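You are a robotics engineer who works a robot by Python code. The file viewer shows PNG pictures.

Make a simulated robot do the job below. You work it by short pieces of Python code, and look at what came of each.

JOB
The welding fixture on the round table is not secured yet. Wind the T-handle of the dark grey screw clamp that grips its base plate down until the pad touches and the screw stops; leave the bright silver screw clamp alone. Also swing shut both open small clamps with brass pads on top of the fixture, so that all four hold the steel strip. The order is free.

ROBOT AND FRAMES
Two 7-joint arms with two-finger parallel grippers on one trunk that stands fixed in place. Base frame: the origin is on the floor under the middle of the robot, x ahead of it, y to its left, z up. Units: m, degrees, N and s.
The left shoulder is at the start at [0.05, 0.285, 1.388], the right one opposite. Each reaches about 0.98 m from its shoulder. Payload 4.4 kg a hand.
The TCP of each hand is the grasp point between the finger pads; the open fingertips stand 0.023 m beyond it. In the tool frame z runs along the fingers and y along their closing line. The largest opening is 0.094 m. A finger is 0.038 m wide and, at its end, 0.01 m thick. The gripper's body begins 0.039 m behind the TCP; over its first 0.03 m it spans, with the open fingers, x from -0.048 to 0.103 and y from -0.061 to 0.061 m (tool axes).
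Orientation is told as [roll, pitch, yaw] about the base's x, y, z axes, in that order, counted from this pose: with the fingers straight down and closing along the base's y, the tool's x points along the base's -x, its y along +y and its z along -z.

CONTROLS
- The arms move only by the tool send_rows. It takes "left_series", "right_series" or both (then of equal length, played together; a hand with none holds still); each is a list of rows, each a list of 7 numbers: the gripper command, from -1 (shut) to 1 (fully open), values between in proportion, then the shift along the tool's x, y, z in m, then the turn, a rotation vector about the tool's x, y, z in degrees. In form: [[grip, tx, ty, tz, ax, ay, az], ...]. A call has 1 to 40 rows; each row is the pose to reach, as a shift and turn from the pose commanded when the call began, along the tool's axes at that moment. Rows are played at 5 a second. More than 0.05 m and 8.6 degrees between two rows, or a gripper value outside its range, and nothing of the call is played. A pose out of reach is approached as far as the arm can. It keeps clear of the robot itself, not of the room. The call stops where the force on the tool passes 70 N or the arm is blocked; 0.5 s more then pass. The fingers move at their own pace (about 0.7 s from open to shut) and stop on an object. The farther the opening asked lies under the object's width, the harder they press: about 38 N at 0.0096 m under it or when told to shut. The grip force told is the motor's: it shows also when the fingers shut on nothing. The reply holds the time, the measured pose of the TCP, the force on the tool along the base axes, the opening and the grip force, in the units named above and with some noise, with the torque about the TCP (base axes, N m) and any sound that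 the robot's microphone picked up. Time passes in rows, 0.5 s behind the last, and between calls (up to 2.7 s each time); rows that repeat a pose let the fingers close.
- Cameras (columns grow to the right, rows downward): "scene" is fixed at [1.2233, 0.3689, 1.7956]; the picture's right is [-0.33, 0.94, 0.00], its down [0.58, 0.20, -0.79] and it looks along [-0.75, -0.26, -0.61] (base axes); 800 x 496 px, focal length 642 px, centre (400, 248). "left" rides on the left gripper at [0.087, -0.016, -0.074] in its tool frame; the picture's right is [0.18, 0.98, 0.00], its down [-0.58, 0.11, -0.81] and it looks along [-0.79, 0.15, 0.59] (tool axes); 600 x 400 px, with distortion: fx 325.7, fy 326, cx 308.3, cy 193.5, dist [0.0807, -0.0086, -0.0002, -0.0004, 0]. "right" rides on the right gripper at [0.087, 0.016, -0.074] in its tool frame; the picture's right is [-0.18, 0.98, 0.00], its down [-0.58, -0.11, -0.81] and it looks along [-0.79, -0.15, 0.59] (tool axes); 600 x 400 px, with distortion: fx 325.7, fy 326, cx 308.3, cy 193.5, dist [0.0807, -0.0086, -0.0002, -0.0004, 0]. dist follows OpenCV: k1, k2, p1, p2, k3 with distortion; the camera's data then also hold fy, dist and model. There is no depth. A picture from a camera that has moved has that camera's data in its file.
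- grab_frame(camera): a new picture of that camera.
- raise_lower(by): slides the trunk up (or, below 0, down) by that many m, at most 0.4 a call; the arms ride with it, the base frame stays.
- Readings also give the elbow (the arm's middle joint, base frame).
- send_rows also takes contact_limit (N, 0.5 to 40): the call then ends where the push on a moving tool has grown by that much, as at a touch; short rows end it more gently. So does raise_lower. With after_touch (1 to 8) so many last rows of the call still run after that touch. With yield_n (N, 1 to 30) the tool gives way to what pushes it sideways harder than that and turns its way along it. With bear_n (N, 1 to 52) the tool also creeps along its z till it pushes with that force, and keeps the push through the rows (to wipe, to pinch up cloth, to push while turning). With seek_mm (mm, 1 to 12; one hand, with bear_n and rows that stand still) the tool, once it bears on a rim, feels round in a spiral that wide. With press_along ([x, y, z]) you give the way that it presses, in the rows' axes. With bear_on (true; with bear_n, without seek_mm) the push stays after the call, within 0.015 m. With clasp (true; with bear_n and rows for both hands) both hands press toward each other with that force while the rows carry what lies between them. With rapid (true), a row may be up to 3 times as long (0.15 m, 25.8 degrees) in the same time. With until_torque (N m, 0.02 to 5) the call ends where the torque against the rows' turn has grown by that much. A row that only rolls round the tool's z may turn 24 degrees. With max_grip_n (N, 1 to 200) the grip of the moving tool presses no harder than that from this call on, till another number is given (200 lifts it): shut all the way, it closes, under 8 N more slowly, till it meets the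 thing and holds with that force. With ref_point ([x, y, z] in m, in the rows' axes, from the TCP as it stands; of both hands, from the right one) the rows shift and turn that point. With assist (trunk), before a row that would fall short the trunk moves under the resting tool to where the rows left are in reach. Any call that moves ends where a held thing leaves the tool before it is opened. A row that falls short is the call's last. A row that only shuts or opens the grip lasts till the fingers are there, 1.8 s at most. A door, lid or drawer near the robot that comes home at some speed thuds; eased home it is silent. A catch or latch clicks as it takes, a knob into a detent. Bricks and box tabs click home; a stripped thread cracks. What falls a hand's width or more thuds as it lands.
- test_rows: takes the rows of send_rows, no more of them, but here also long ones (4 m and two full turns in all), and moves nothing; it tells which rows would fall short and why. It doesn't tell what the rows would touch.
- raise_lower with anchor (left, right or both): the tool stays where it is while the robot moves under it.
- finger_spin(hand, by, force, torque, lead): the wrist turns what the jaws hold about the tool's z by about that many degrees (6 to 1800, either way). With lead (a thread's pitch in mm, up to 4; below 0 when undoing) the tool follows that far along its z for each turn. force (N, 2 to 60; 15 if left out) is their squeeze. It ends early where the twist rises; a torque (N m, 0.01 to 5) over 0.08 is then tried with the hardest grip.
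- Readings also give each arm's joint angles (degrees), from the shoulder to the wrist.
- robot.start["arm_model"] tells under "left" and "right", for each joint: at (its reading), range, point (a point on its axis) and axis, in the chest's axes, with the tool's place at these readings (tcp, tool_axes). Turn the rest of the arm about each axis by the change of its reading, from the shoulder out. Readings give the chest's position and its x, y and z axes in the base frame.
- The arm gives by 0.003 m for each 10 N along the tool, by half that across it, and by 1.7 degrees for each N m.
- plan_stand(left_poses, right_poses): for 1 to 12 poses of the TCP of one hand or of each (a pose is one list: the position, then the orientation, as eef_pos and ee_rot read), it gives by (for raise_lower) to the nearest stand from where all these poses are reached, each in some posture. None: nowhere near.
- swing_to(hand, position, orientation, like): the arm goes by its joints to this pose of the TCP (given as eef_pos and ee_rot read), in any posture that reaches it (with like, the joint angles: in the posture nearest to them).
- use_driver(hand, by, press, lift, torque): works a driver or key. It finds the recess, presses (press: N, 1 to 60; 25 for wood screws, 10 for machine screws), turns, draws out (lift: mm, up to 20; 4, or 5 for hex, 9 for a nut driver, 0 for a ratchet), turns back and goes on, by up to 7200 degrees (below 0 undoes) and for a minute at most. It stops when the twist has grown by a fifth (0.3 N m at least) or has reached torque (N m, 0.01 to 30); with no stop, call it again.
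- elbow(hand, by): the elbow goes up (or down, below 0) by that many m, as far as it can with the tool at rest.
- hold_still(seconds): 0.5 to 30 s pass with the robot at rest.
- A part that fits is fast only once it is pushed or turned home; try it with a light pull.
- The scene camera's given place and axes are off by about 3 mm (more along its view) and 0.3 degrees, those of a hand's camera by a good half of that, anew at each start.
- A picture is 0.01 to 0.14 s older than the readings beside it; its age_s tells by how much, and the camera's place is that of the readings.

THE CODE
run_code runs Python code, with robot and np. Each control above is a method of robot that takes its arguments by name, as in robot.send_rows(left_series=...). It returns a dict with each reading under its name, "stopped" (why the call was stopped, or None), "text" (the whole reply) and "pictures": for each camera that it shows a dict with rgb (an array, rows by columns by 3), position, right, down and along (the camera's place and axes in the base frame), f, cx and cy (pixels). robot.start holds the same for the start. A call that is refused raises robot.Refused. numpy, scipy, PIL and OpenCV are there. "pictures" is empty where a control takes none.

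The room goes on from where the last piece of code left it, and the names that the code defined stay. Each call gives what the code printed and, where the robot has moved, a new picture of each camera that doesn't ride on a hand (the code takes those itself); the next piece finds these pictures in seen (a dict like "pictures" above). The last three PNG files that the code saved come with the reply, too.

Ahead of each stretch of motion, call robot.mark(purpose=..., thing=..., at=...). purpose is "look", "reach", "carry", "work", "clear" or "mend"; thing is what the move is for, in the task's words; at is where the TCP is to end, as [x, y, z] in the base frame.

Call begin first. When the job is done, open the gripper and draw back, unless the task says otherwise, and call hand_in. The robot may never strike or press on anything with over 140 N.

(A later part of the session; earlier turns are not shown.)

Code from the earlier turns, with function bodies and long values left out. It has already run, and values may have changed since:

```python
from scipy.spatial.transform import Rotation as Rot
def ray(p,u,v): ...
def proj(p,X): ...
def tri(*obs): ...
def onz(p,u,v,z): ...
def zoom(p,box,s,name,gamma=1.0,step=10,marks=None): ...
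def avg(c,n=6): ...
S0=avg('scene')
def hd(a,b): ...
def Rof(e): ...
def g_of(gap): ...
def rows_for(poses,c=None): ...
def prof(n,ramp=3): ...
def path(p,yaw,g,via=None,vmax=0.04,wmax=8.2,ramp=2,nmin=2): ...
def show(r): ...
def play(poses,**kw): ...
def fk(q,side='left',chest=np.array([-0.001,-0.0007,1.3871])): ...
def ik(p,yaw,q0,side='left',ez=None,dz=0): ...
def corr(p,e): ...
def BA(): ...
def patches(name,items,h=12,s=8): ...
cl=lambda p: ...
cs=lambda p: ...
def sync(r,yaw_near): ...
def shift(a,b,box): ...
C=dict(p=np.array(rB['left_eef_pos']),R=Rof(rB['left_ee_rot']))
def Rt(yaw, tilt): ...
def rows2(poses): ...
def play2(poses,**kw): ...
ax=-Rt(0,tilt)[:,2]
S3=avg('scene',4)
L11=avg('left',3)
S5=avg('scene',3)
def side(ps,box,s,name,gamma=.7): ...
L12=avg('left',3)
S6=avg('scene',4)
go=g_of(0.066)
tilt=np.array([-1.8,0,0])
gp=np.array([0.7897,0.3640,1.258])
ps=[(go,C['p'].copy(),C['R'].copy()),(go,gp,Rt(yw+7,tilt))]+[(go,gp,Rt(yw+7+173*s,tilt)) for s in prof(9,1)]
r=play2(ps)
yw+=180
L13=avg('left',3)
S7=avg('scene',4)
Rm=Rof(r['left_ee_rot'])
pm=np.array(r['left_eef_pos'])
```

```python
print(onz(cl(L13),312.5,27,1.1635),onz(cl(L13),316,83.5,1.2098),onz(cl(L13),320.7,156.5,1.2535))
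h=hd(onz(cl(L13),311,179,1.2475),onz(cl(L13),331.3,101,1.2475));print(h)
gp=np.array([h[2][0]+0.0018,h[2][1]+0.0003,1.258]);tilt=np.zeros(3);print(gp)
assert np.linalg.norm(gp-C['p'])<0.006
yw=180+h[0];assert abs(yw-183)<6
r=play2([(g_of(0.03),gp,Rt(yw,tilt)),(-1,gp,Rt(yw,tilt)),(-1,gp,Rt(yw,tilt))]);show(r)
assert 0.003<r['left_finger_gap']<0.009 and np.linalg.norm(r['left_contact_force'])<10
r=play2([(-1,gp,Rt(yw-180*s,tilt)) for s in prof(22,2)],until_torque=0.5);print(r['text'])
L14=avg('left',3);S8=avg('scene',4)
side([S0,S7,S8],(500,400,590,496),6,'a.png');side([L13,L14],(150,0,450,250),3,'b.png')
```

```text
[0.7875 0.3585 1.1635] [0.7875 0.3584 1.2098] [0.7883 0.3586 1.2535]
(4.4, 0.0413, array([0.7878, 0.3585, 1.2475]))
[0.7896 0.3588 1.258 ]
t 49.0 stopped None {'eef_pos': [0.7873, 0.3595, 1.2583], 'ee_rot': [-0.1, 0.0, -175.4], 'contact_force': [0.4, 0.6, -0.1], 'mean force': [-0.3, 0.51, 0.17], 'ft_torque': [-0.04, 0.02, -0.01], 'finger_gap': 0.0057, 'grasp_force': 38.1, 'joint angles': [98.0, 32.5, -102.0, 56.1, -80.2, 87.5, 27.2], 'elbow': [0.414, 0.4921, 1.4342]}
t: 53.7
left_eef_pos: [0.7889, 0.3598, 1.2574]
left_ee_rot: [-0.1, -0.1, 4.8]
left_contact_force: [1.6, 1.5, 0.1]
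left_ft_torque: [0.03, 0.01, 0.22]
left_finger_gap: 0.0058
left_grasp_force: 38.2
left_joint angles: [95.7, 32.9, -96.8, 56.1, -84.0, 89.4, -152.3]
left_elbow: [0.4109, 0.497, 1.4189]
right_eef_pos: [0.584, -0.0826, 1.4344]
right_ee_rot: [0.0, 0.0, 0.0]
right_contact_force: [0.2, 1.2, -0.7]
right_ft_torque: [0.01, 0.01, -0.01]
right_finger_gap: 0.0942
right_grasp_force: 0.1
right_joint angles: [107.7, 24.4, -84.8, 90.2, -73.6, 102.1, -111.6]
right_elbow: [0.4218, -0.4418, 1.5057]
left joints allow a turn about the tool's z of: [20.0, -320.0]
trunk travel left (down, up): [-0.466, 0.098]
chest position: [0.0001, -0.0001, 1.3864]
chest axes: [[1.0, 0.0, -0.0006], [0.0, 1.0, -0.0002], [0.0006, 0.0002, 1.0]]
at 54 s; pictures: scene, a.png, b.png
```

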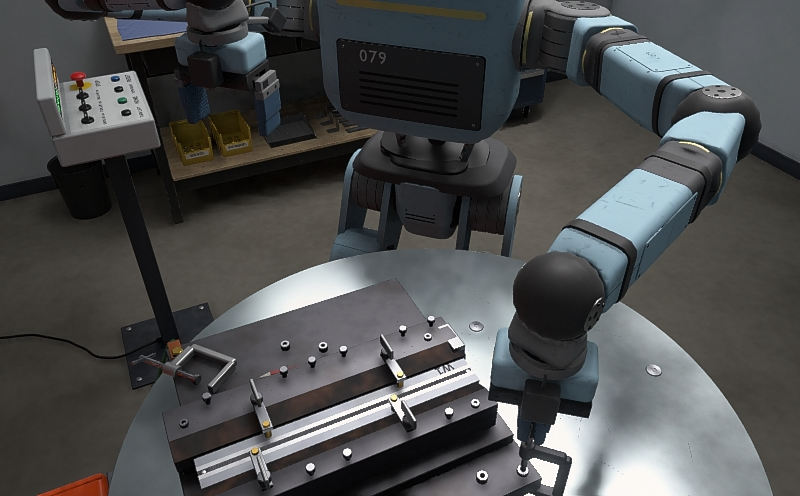

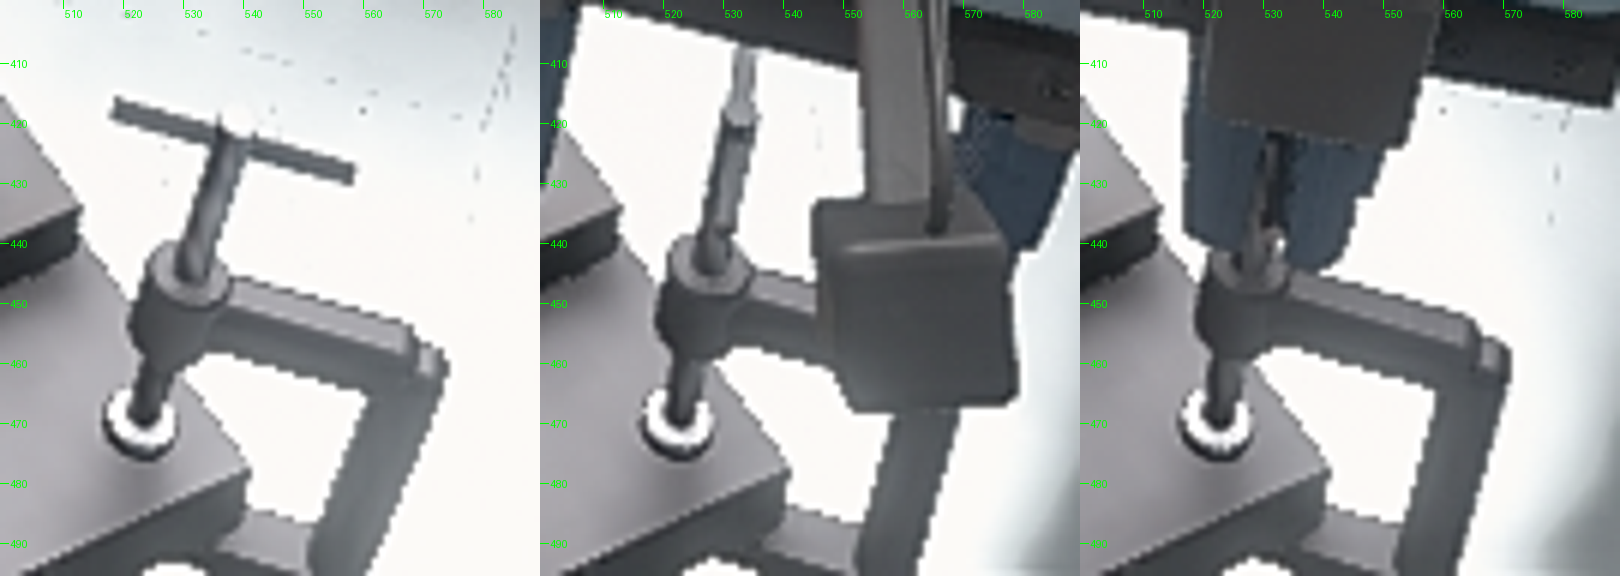

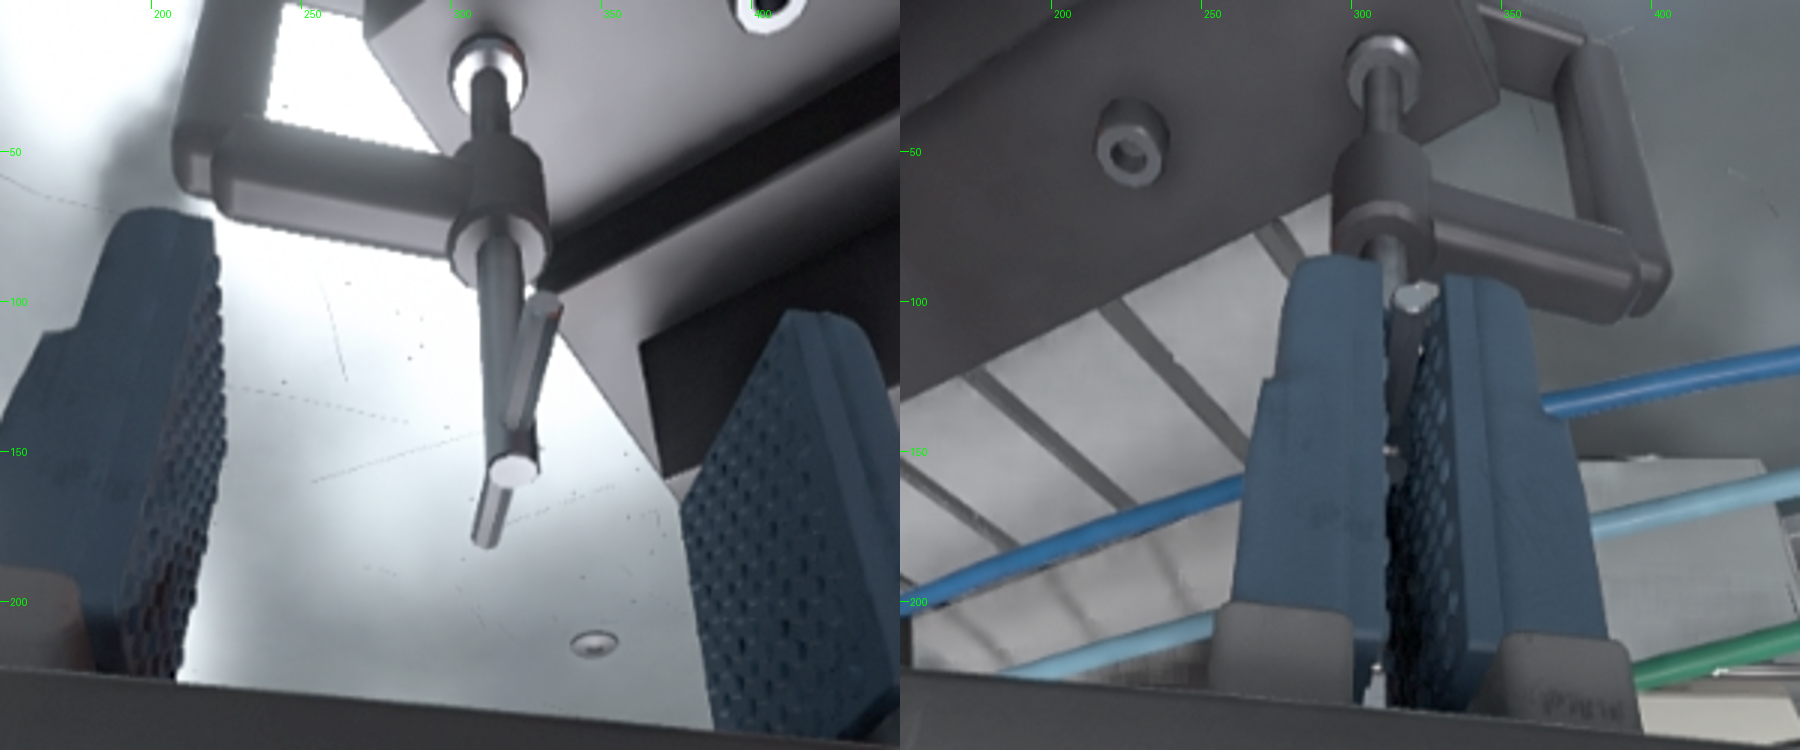

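```python
yw-=180
def stroke(tq=0.6):
    global yw
    r=play2([(go,gp,Rt(yw,tilt))]+[(go,gp,Rt(yw+180*s,tilt)) for s in prof(9,1)]+[(go,gp,Rt(yw+180,tilt)),(-1,gp,Rt(yw+180,tilt))]);show(r);yw+=180
    assert not r['stopped'] and 0.003<r['left_finger_gap']<0.009 and np.linalg.norm(r['left_contact_force'])<10
    r=play2([(-1,gp,Rt(yw-180*s,tilt)) for s in prof(22,2)],until_torque=tq);print(r['text'])
    yw=yw-180 if not r['stopped'] else r['left_ee_rot'][2]%360
    return r
r=stroke()
L15=avg('left',3);S9=avg('scene',4)
side([S0,S8,S9],(500,400,590,496),6,'a.png');side([L14,L15],(150,0,450,250),3,'b.png')
```

```text
t 57.8 stopped None {'eef_pos': [0.7891, 0.3597, 1.258], 'ee_rot': [-0.2, -0.1, -175.7], 'contact_force': [0.2, 2.5, 1.0], 'mean force': [-0.21, 0.45, 0.15], 'ft_torque': [-0.02, -0.04, 0.06], 'finger_gap': 0.0058, 'grasp_force': 38.3, 'joint angles': [98.4, 32.3, -102.6, 55.9, -79.8, 87.6, 26.8], 'elbow': [0.4144, 0.4947, 1.4335]}
t: 64.1
left_eef_pos: [0.7893, 0.3599, 1.2576]
left_ee_rot: [0.0, -0.1, 35.7]
left_contact_force: [-0.7, 0.8, -0.4]
left_ft_torque: [0.0, -0.02, 0.04]
left_finger_gap: 0.0057
left_grasp_force: 38.2
left_joint angles: [96.4, 32.7, -97.9, 55.9, -83.1, 89.3, -121.6]
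left_elbow: [0.4123, 0.4923, 1.4216]
right_eef_pos: [0.5829, -0.0844, 1.4353]
right_ee_rot: [0.1, 0.0, 0.0]
right_contact_force: [0.0, 0.0, -0.5]
right_ft_torque: [0.0, 0.03, -0.02]
right_finger_gap: 0.0942
right_grasp_force: 0.0
right_joint angles: [107.8, 24.3, -84.7, 90.1, -73.4, 102.3, -111.7]
right_elbow: [0.4205, -0.4381, 1.5065]
left joints allow a turn about the tool's z of: [50.0, -290.0]
trunk travel left (down, up): [-0.465, 0.099]
chest position: [-0.0007, -0.0001, 1.3851]
chest axes: [[1.0, 0.0, 0.0], [0.0, 1.0, 0.0], [0.0, 0.0, 1.0]]
stopped in row 20 (left hand): the torque grew by the amount asked; the commanded pose is now the measured one
at 64 s; pictures: scene, a.png, b.png
```

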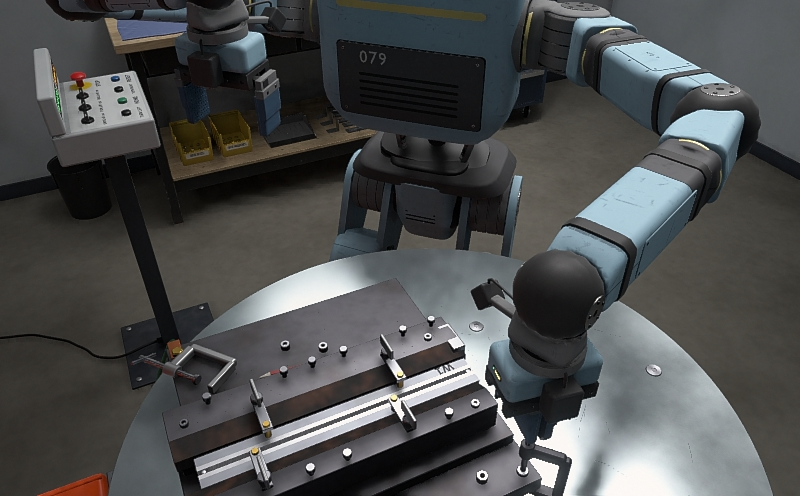

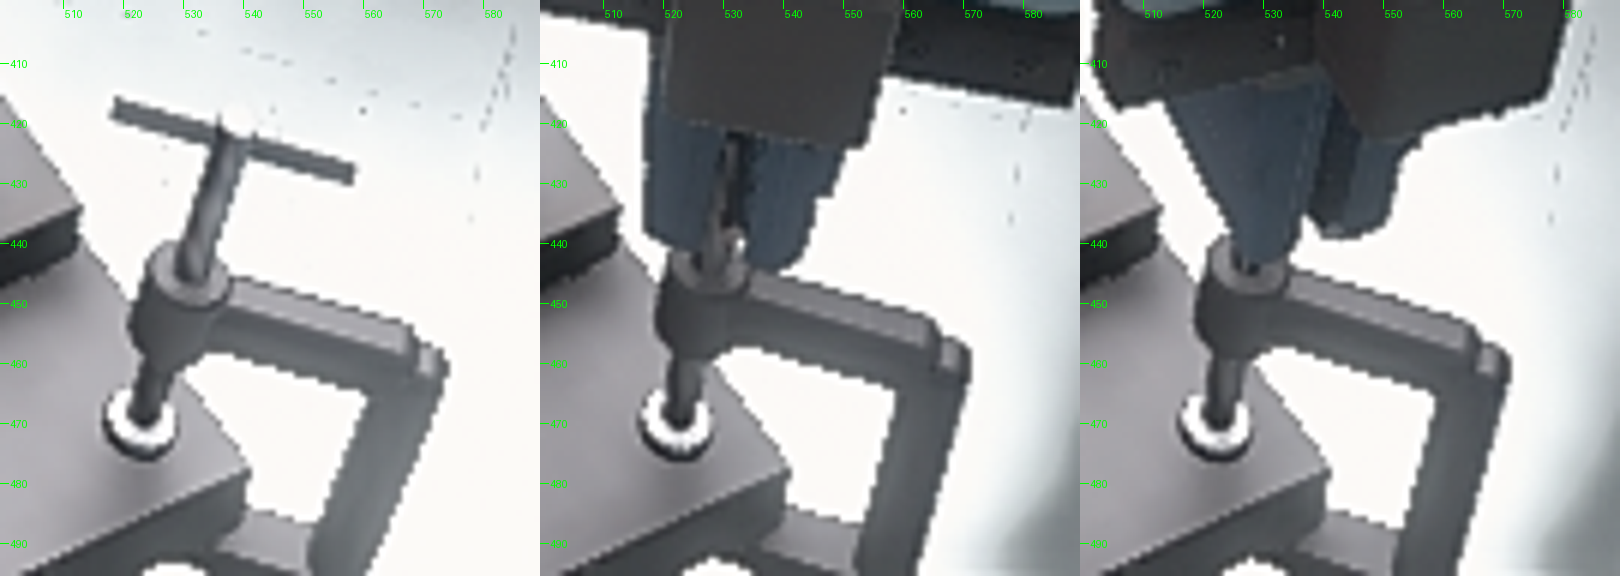

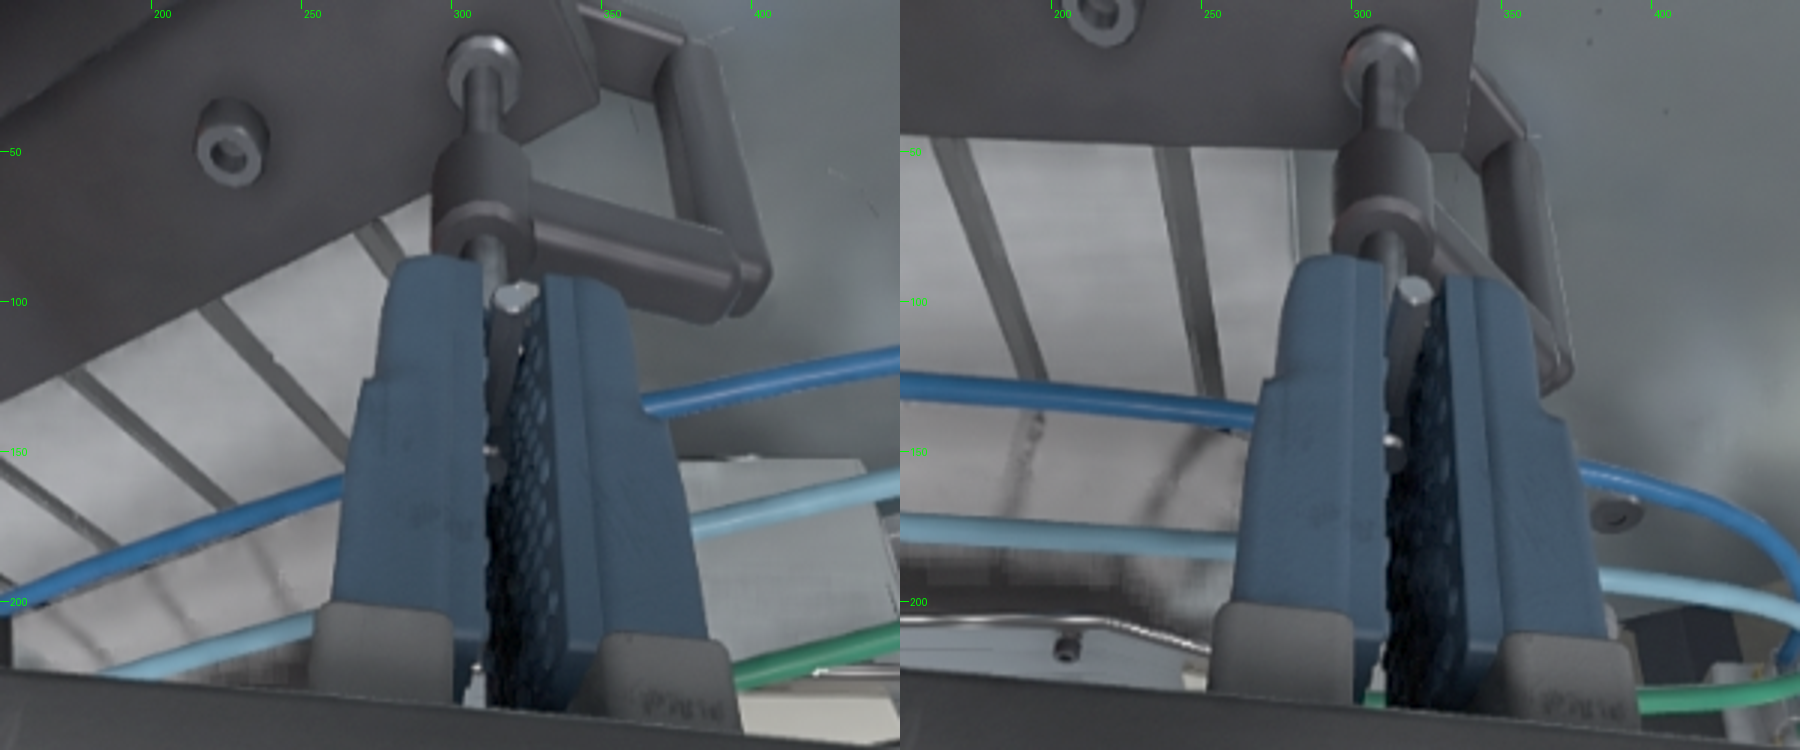

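```python
gp2=C['p'].copy();Rc=C['R'].copy()
r=play2([(-1,gp2,Rc@Rot.from_euler('z',1.5*i,degrees=True).as_matrix()) for i in range(1,25)],until_torque=0.9);print(r['text'])
L16=avg('left',3);S10=avg('scene',4)
side([S9,S10],(500,400,590,496),6,'a.png');side([L15,L16],(250,0,400,180),5,'b.png')
```

```text
t: 72.8
left_eef_pos: [0.7894, 0.3599, 1.2575]
left_ee_rot: [-0.1, -0.1, 0.1]
left_contact_force: [2.6, -0.1, 0.4]
left_ft_torque: [0.0, 0.03, 0.63]
left_finger_gap: 0.0061
left_grasp_force: 38.3
left_joint angles: [95.8, 33.0, -96.3, 56.1, -84.2, 89.9, -156.9]
left_elbow: [0.409, 0.497, 1.4184]
right_eef_pos: [0.5838, -0.0846, 1.4342]
right_ee_rot: [0.0, 0.0, 0.0]
right_contact_force: [-0.4, 0.1, 0.2]
right_ft_torque: [-0.01, 0.01, -0.02]
right_finger_gap: 0.0942
right_grasp_force: 0.0
right_joint angles: [107.8, 24.3, -84.7, 90.1, -73.5, 102.3, -111.7]
right_elbow: [0.4205, -0.4381, 1.5065]
left joints allow a turn about the tool's z of: [10.0, -330.0]
trunk travel left (down, up): [-0.465, 0.099]
chest position: [0.0016, 0.0009, 1.3838]
chest axes: [[1.0, 0.0, -0.0006], [0.0, 1.0, -0.0002], [0.0006, 0.0002, 1.0]]
at 73 s; pictures: scene, a.png, b.png
```

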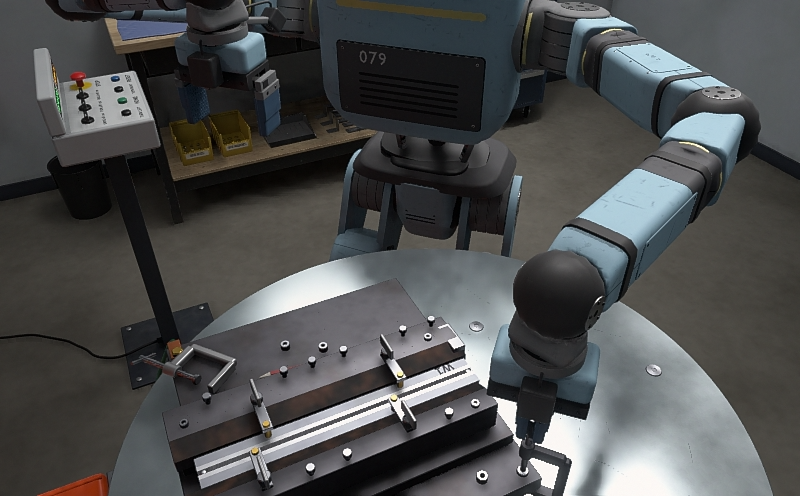

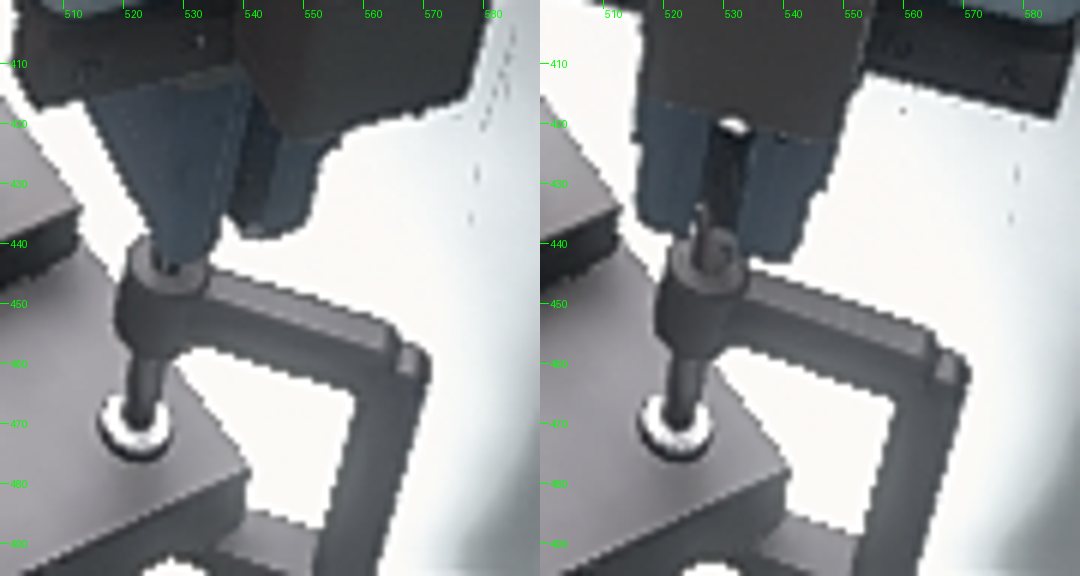

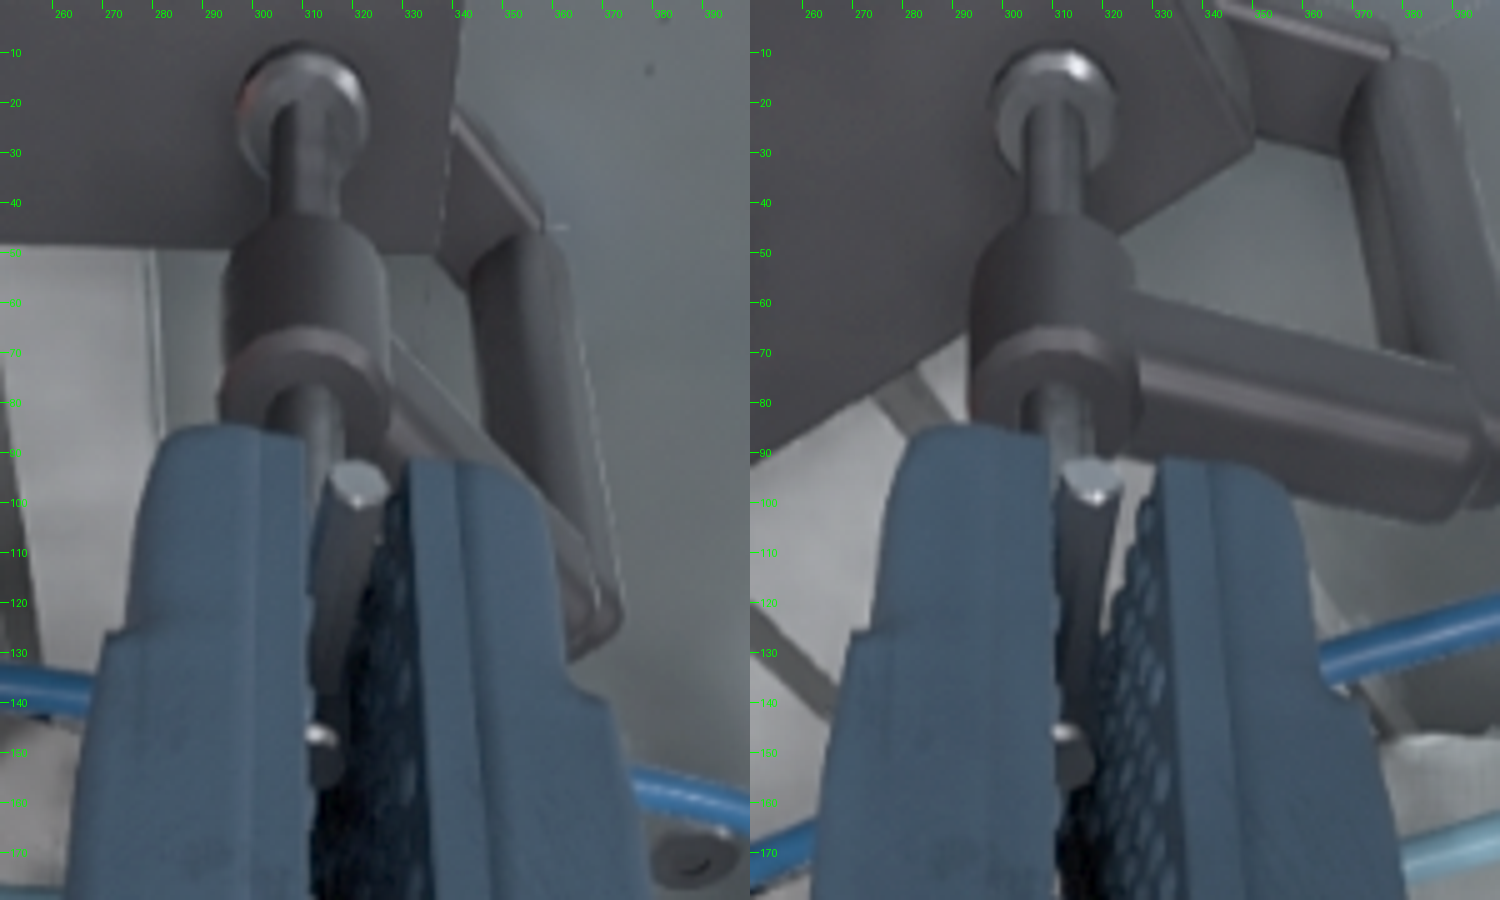

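```python
print('fixture',shift(S0,S10,(160,368,288,496)),shift(S3,S10,(370,380,498,496)))
for a,b in[(S8,S9),(S9,S10)]: print('frame corner',shift(a,b,(548,448,580,480)))
side([S8,S9,S10],(510,435,580,496),8,'a.png')
for nm,s in[('S8',S8),('S9',S9),('S10',S10)]:
    gI=s['rgb'].astype(float).mean(2)
    print(nm,[round(440+float(np.clip((gI[440:452+(u-550)//3,u]-140)/110,0,1).sum()),2) for u in(550,554,558,562)])
```

```text
fixture [ 0.01 -0.  ] [-0.06  0.02]
frame corner [-0.05  0.75]
frame corner [-0.24  0.97]
S8 [448.38, 449.35, 450.78, 451.76]
S9 [448.85, 449.82, 451.25, 452.63]
S10 [449.39, 450.77, 451.78, 453.74]
at 73 s; pictures: a.png
```

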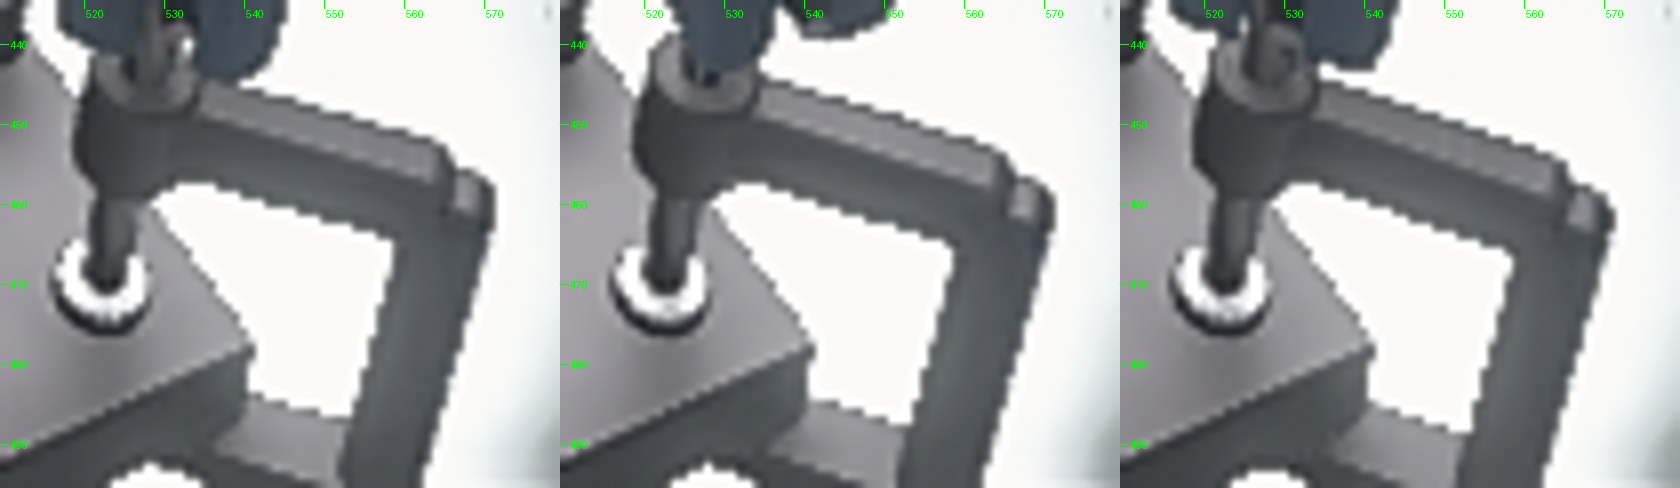

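```python
gp=np.array([0.7894,0.3597,1.257])
r=play2([(go,C['p'].copy(),C['R'].copy()),(go,gp,Rt(7,tilt))]+[(go,gp,Rt(7+176*s,tilt)) for s in prof(9,1)]+[(-1,gp,Rt(183,tilt))]);show(r)
assert not r['stopped'] and 0.003<r['left_finger_gap']<0.009 and np.linalg.norm(r['left_contact_force'])<10
r=play2([(-1,gp,Rt(183-180*s,tilt)) for s in prof(30,1)],until_torque=1.1);print(r['text'])
L17=avg('left',3);S11=avg('scene',4)
print('fixture',shift(S0,S11,(160,368,288,496)),'frame',shift(S10,S11,(548,448,580,480)))
side([S0,S10,S11],(500,400,590,496),6,'a.png');side([L16,L17],(230,0,400,180),5,'b.png')
```

```text
t 76.7 stopped None {'eef_pos': [0.789, 0.3603, 1.2599], 'ee_rot': [0.1, 0.2, -177.2], 'contact_force': [0.0, 0.1, 0.3], 'ft_torque': [0.01, -0.01, 0.02], 'finger_gap': 0.0058, 'grasp_force': 38.0, 'joint angles': [98.1, 32.7, -101.4, 56.2, -80.5, 87.7, 25.5], 'elbow': [0.4087, 0.4952, 1.433]}
t: 86.6
left_eef_pos: [0.7892, 0.3586, 1.2602]
left_ee_rot: [-0.2, 0.0, 4.3]
left_contact_force: [0.3, 2.8, 3.3]
left_ft_torque: [0.07, 0.04, 0.73]
left_finger_gap: 0.0065
left_grasp_force: 38.4
left_joint angles: [94.9, 32.7, -94.9, 55.5, -85.1, 90.6, -153.1]
left_elbow: [0.4148, 0.4943, 1.4156]
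right_eef_pos: [0.583, -0.0851, 1.4343]
right_ee_rot: [0.0, -0.1, 0.0]
right_contact_force: [0.3, 0.1, -0.9]
right_ft_torque: [0.01, 0.03, -0.01]
right_finger_gap: 0.0942
right_grasp_force: 0.1
right_joint angles: [107.6, 24.4, -84.7, 90.2, -73.6, 102.2, -111.6]
right_elbow: [0.4205, -0.4381, 1.5065]
left joints allow a turn about the tool's z of: [10.0, -330.0]
trunk travel left (down, up): [-0.465, 0.099]
chest position: [-0.0001, 0.0002, 1.3864]
chest axes: [[1.0, 0.0, 0.0005], [0.0, 1.0, -0.0002], [-0.0005, 0.0002, 1.0]]
fixture [ 0.02 -0.  ] frame [-0.12  1.14]
at 87 s; pictures: scene, a.png, b.png
```

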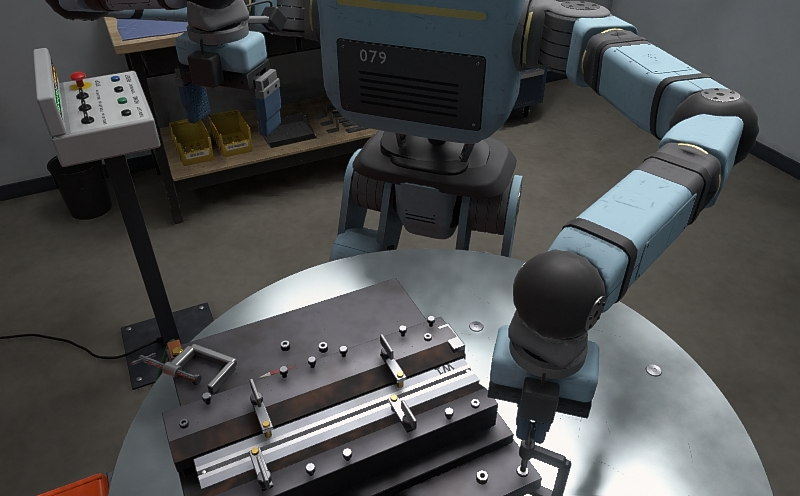

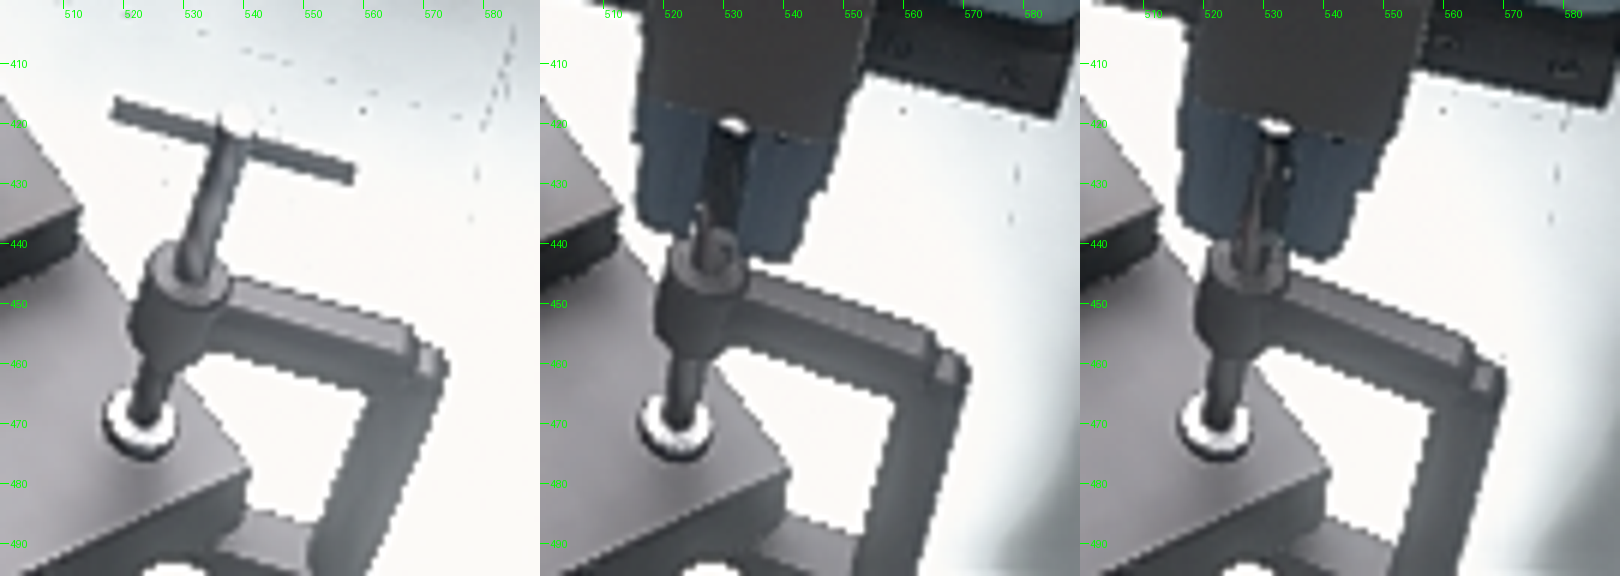

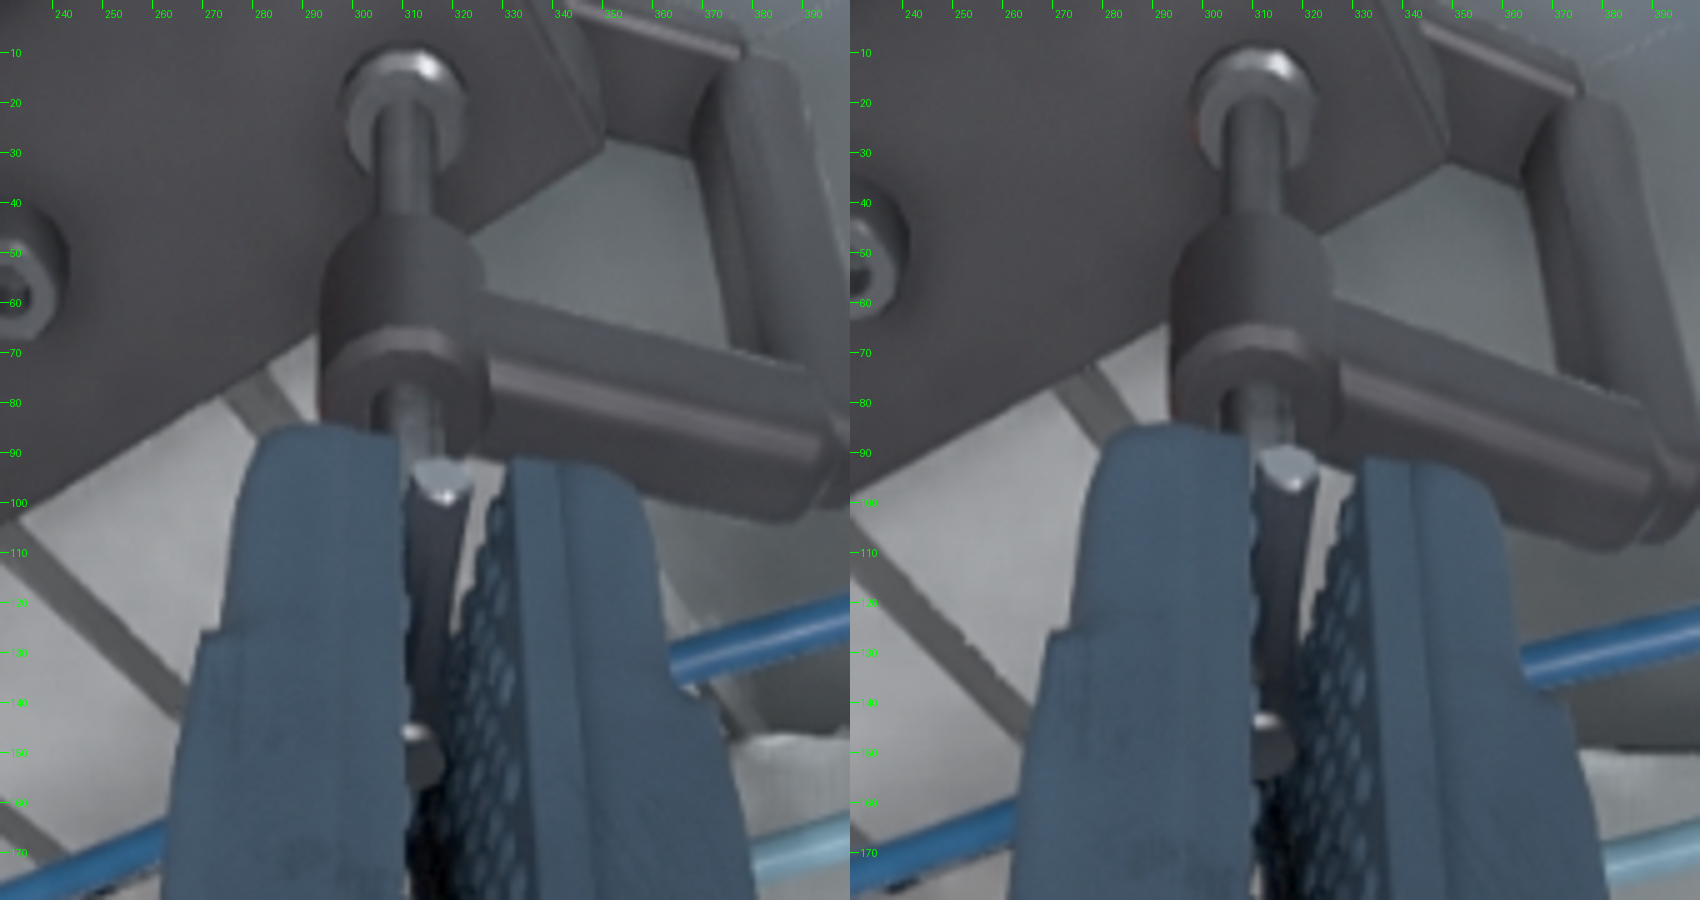

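```python
side([L12,L14,L16,L17],(288,0,336,170),9,'a.png',0.6)
side([S0,S7,S8,S10,S11],(510,455,545,490),11,'b.png',1.0)
side([L12,L14,L16,L17],(200,0,370,110),3,'c.png',0.6)
for L in(L12,L14,L16,L17):print(L['position'],L['along'])
```

```text
[0.7027 0.3484 1.3357] [ 0.7825  0.1489 -0.6047]
[0.7048 0.3364 1.3331] [ 0.7785  0.2126 -0.5904]
[0.7026 0.3429 1.3332] [ 0.793   0.1497 -0.5905]
[0.70423333 0.3379     1.3344    ] [ 0.7802      0.20016667 -0.5926    ]
at 87 s; pictures: a.png, b.png
```

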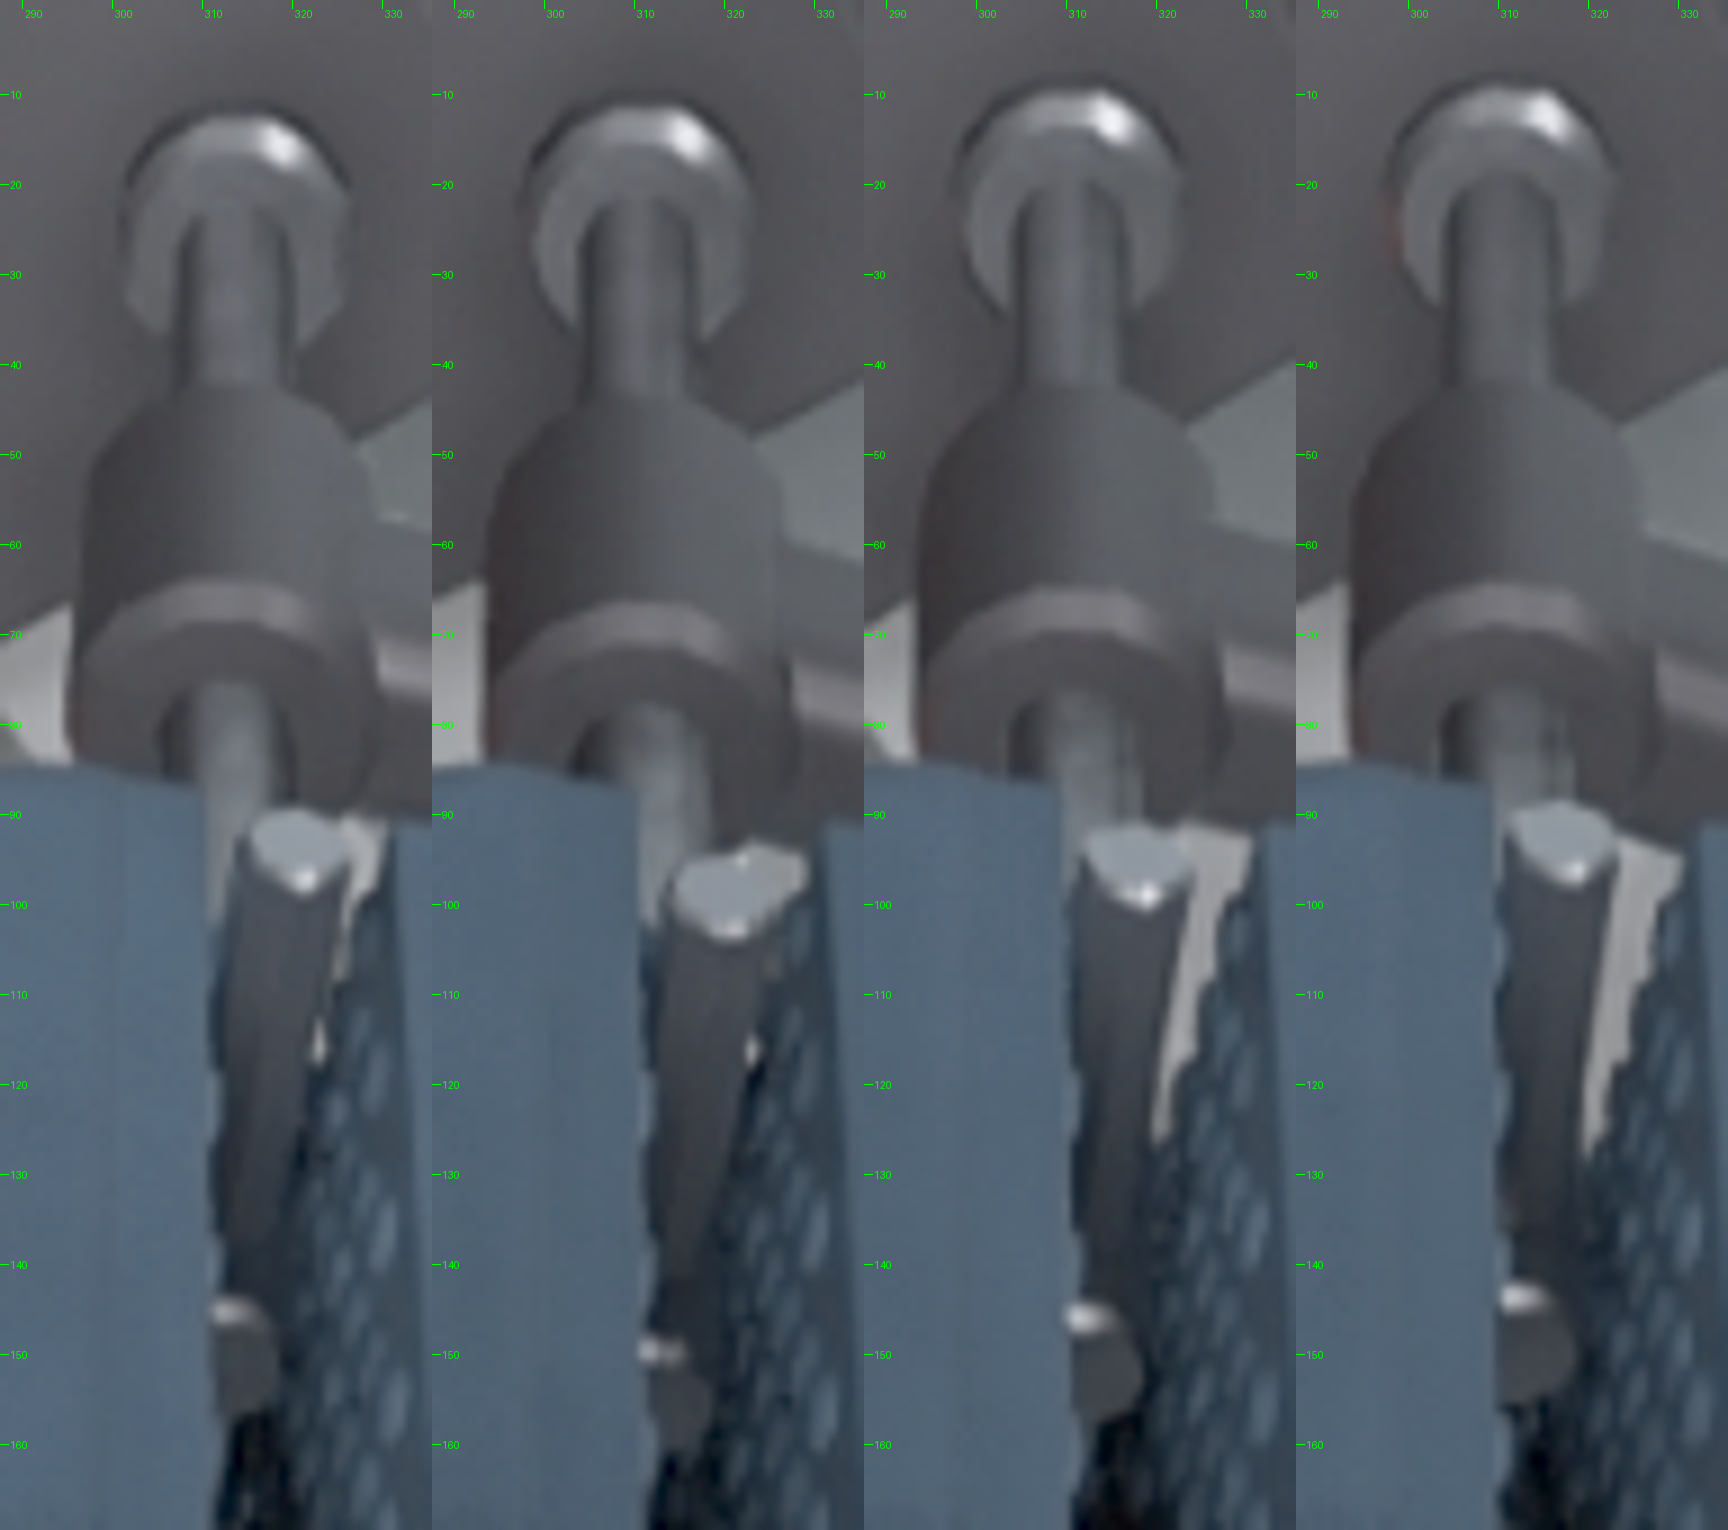

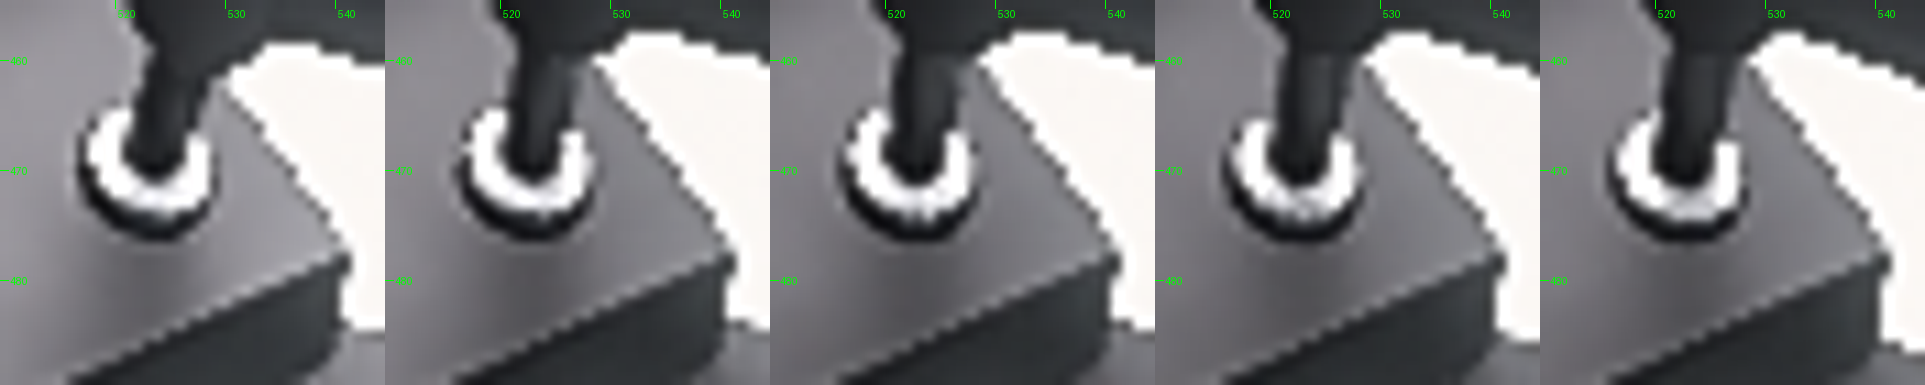

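```python
gp=np.array([0.7894,0.3600,1.2555])
r=play2([(go,C['p'].copy(),C['R'].copy()),(go,gp,Rt(10,tilt))]+[(go,gp,Rt(10+177*s,tilt)) for s in prof(9,1)]+[(-1,gp,Rt(187,tilt))]);show(r)
assert not r['stopped'] and 0.003<r['left_finger_gap']<0.009 and np.linalg.norm(r['left_contact_force'])<10
L18=avg('left',3)
r=play2([(-1,gp,Rt(187-180*s,tilt)) for s in prof(26,1)],until_torque=1.15);print(r['text'])
L19=avg('left',3);S12=avg('scene',4)
print('fixture',shift(S0,S12,(160,368,288,496)),'frame',shift(S11,S12,(548,448,580,480)))
side([S0,S11,S12],(500,400,590,496),6,'a.png');side([L18,L19],(230,0,400,180),5,'b.png')
```

```text
t 91.1 stopped None {'eef_pos': [0.7888, 0.3587, 1.2569], 'ee_rot': [0.0, 0.0, -173.1], 'contact_force': [-0.7, 2.1, -0.7], 'ft_torque': [0.05, -0.02, 0.02], 'finger_gap': 0.0056, 'grasp_force': 38.1, 'joint angles': [96.5, 32.8, -98.3, 56.0, -82.8, 89.1, 29.8], 'elbow': [0.4116, 0.4967, 1.4219]}
t: 94.2
left_eef_pos: [0.7892, 0.359, 1.2567]
left_ee_rot: [0.1, 0.2, 134.2]
left_contact_force: [-0.6, -0.6, -0.8]
left_ft_torque: [-0.01, -0.01, -0.08]
left_finger_gap: 0.0056
left_grasp_force: 37.9
left_joint angles: [95.3, 32.9, -96.3, 56.0, -84.3, 89.6, -23.0]
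left_elbow: [0.411, 0.4974, 1.4194]
right_eef_pos: [0.584, -0.0853, 1.4347]
right_ee_rot: [0.1, 0.0, 0.0]
right_contact_force: [0.4, -0.8, 0.3]
right_ft_torque: [0.01, 0.0, 0.0]
right_finger_gap: 0.0942
right_grasp_force: 0.1
right_joint angles: [107.5, 24.4, -84.7, 90.3, -73.6, 102.0, -111.6]
right_elbow: [0.4225, -0.4398, 1.5067]
left joints allow a turn about the tool's z of: [140.0, -190.0]
trunk travel left (down, up): [-0.467, 0.096]
chest position: [-0.0005, -0.0004, 1.3866]
chest axes: [[1.0, 0.0, 0.0], [0.0, 1.0, 0.0], [0.0, 0.0, 1.0]]
stopped in row 10 (left hand): the torque grew by the amount asked; the commanded pose is now the measured one
fixture [ 0.02 -0.01] frame [0.14 0.39]
at 94 s; pictures: scene, a.png, b.png
```

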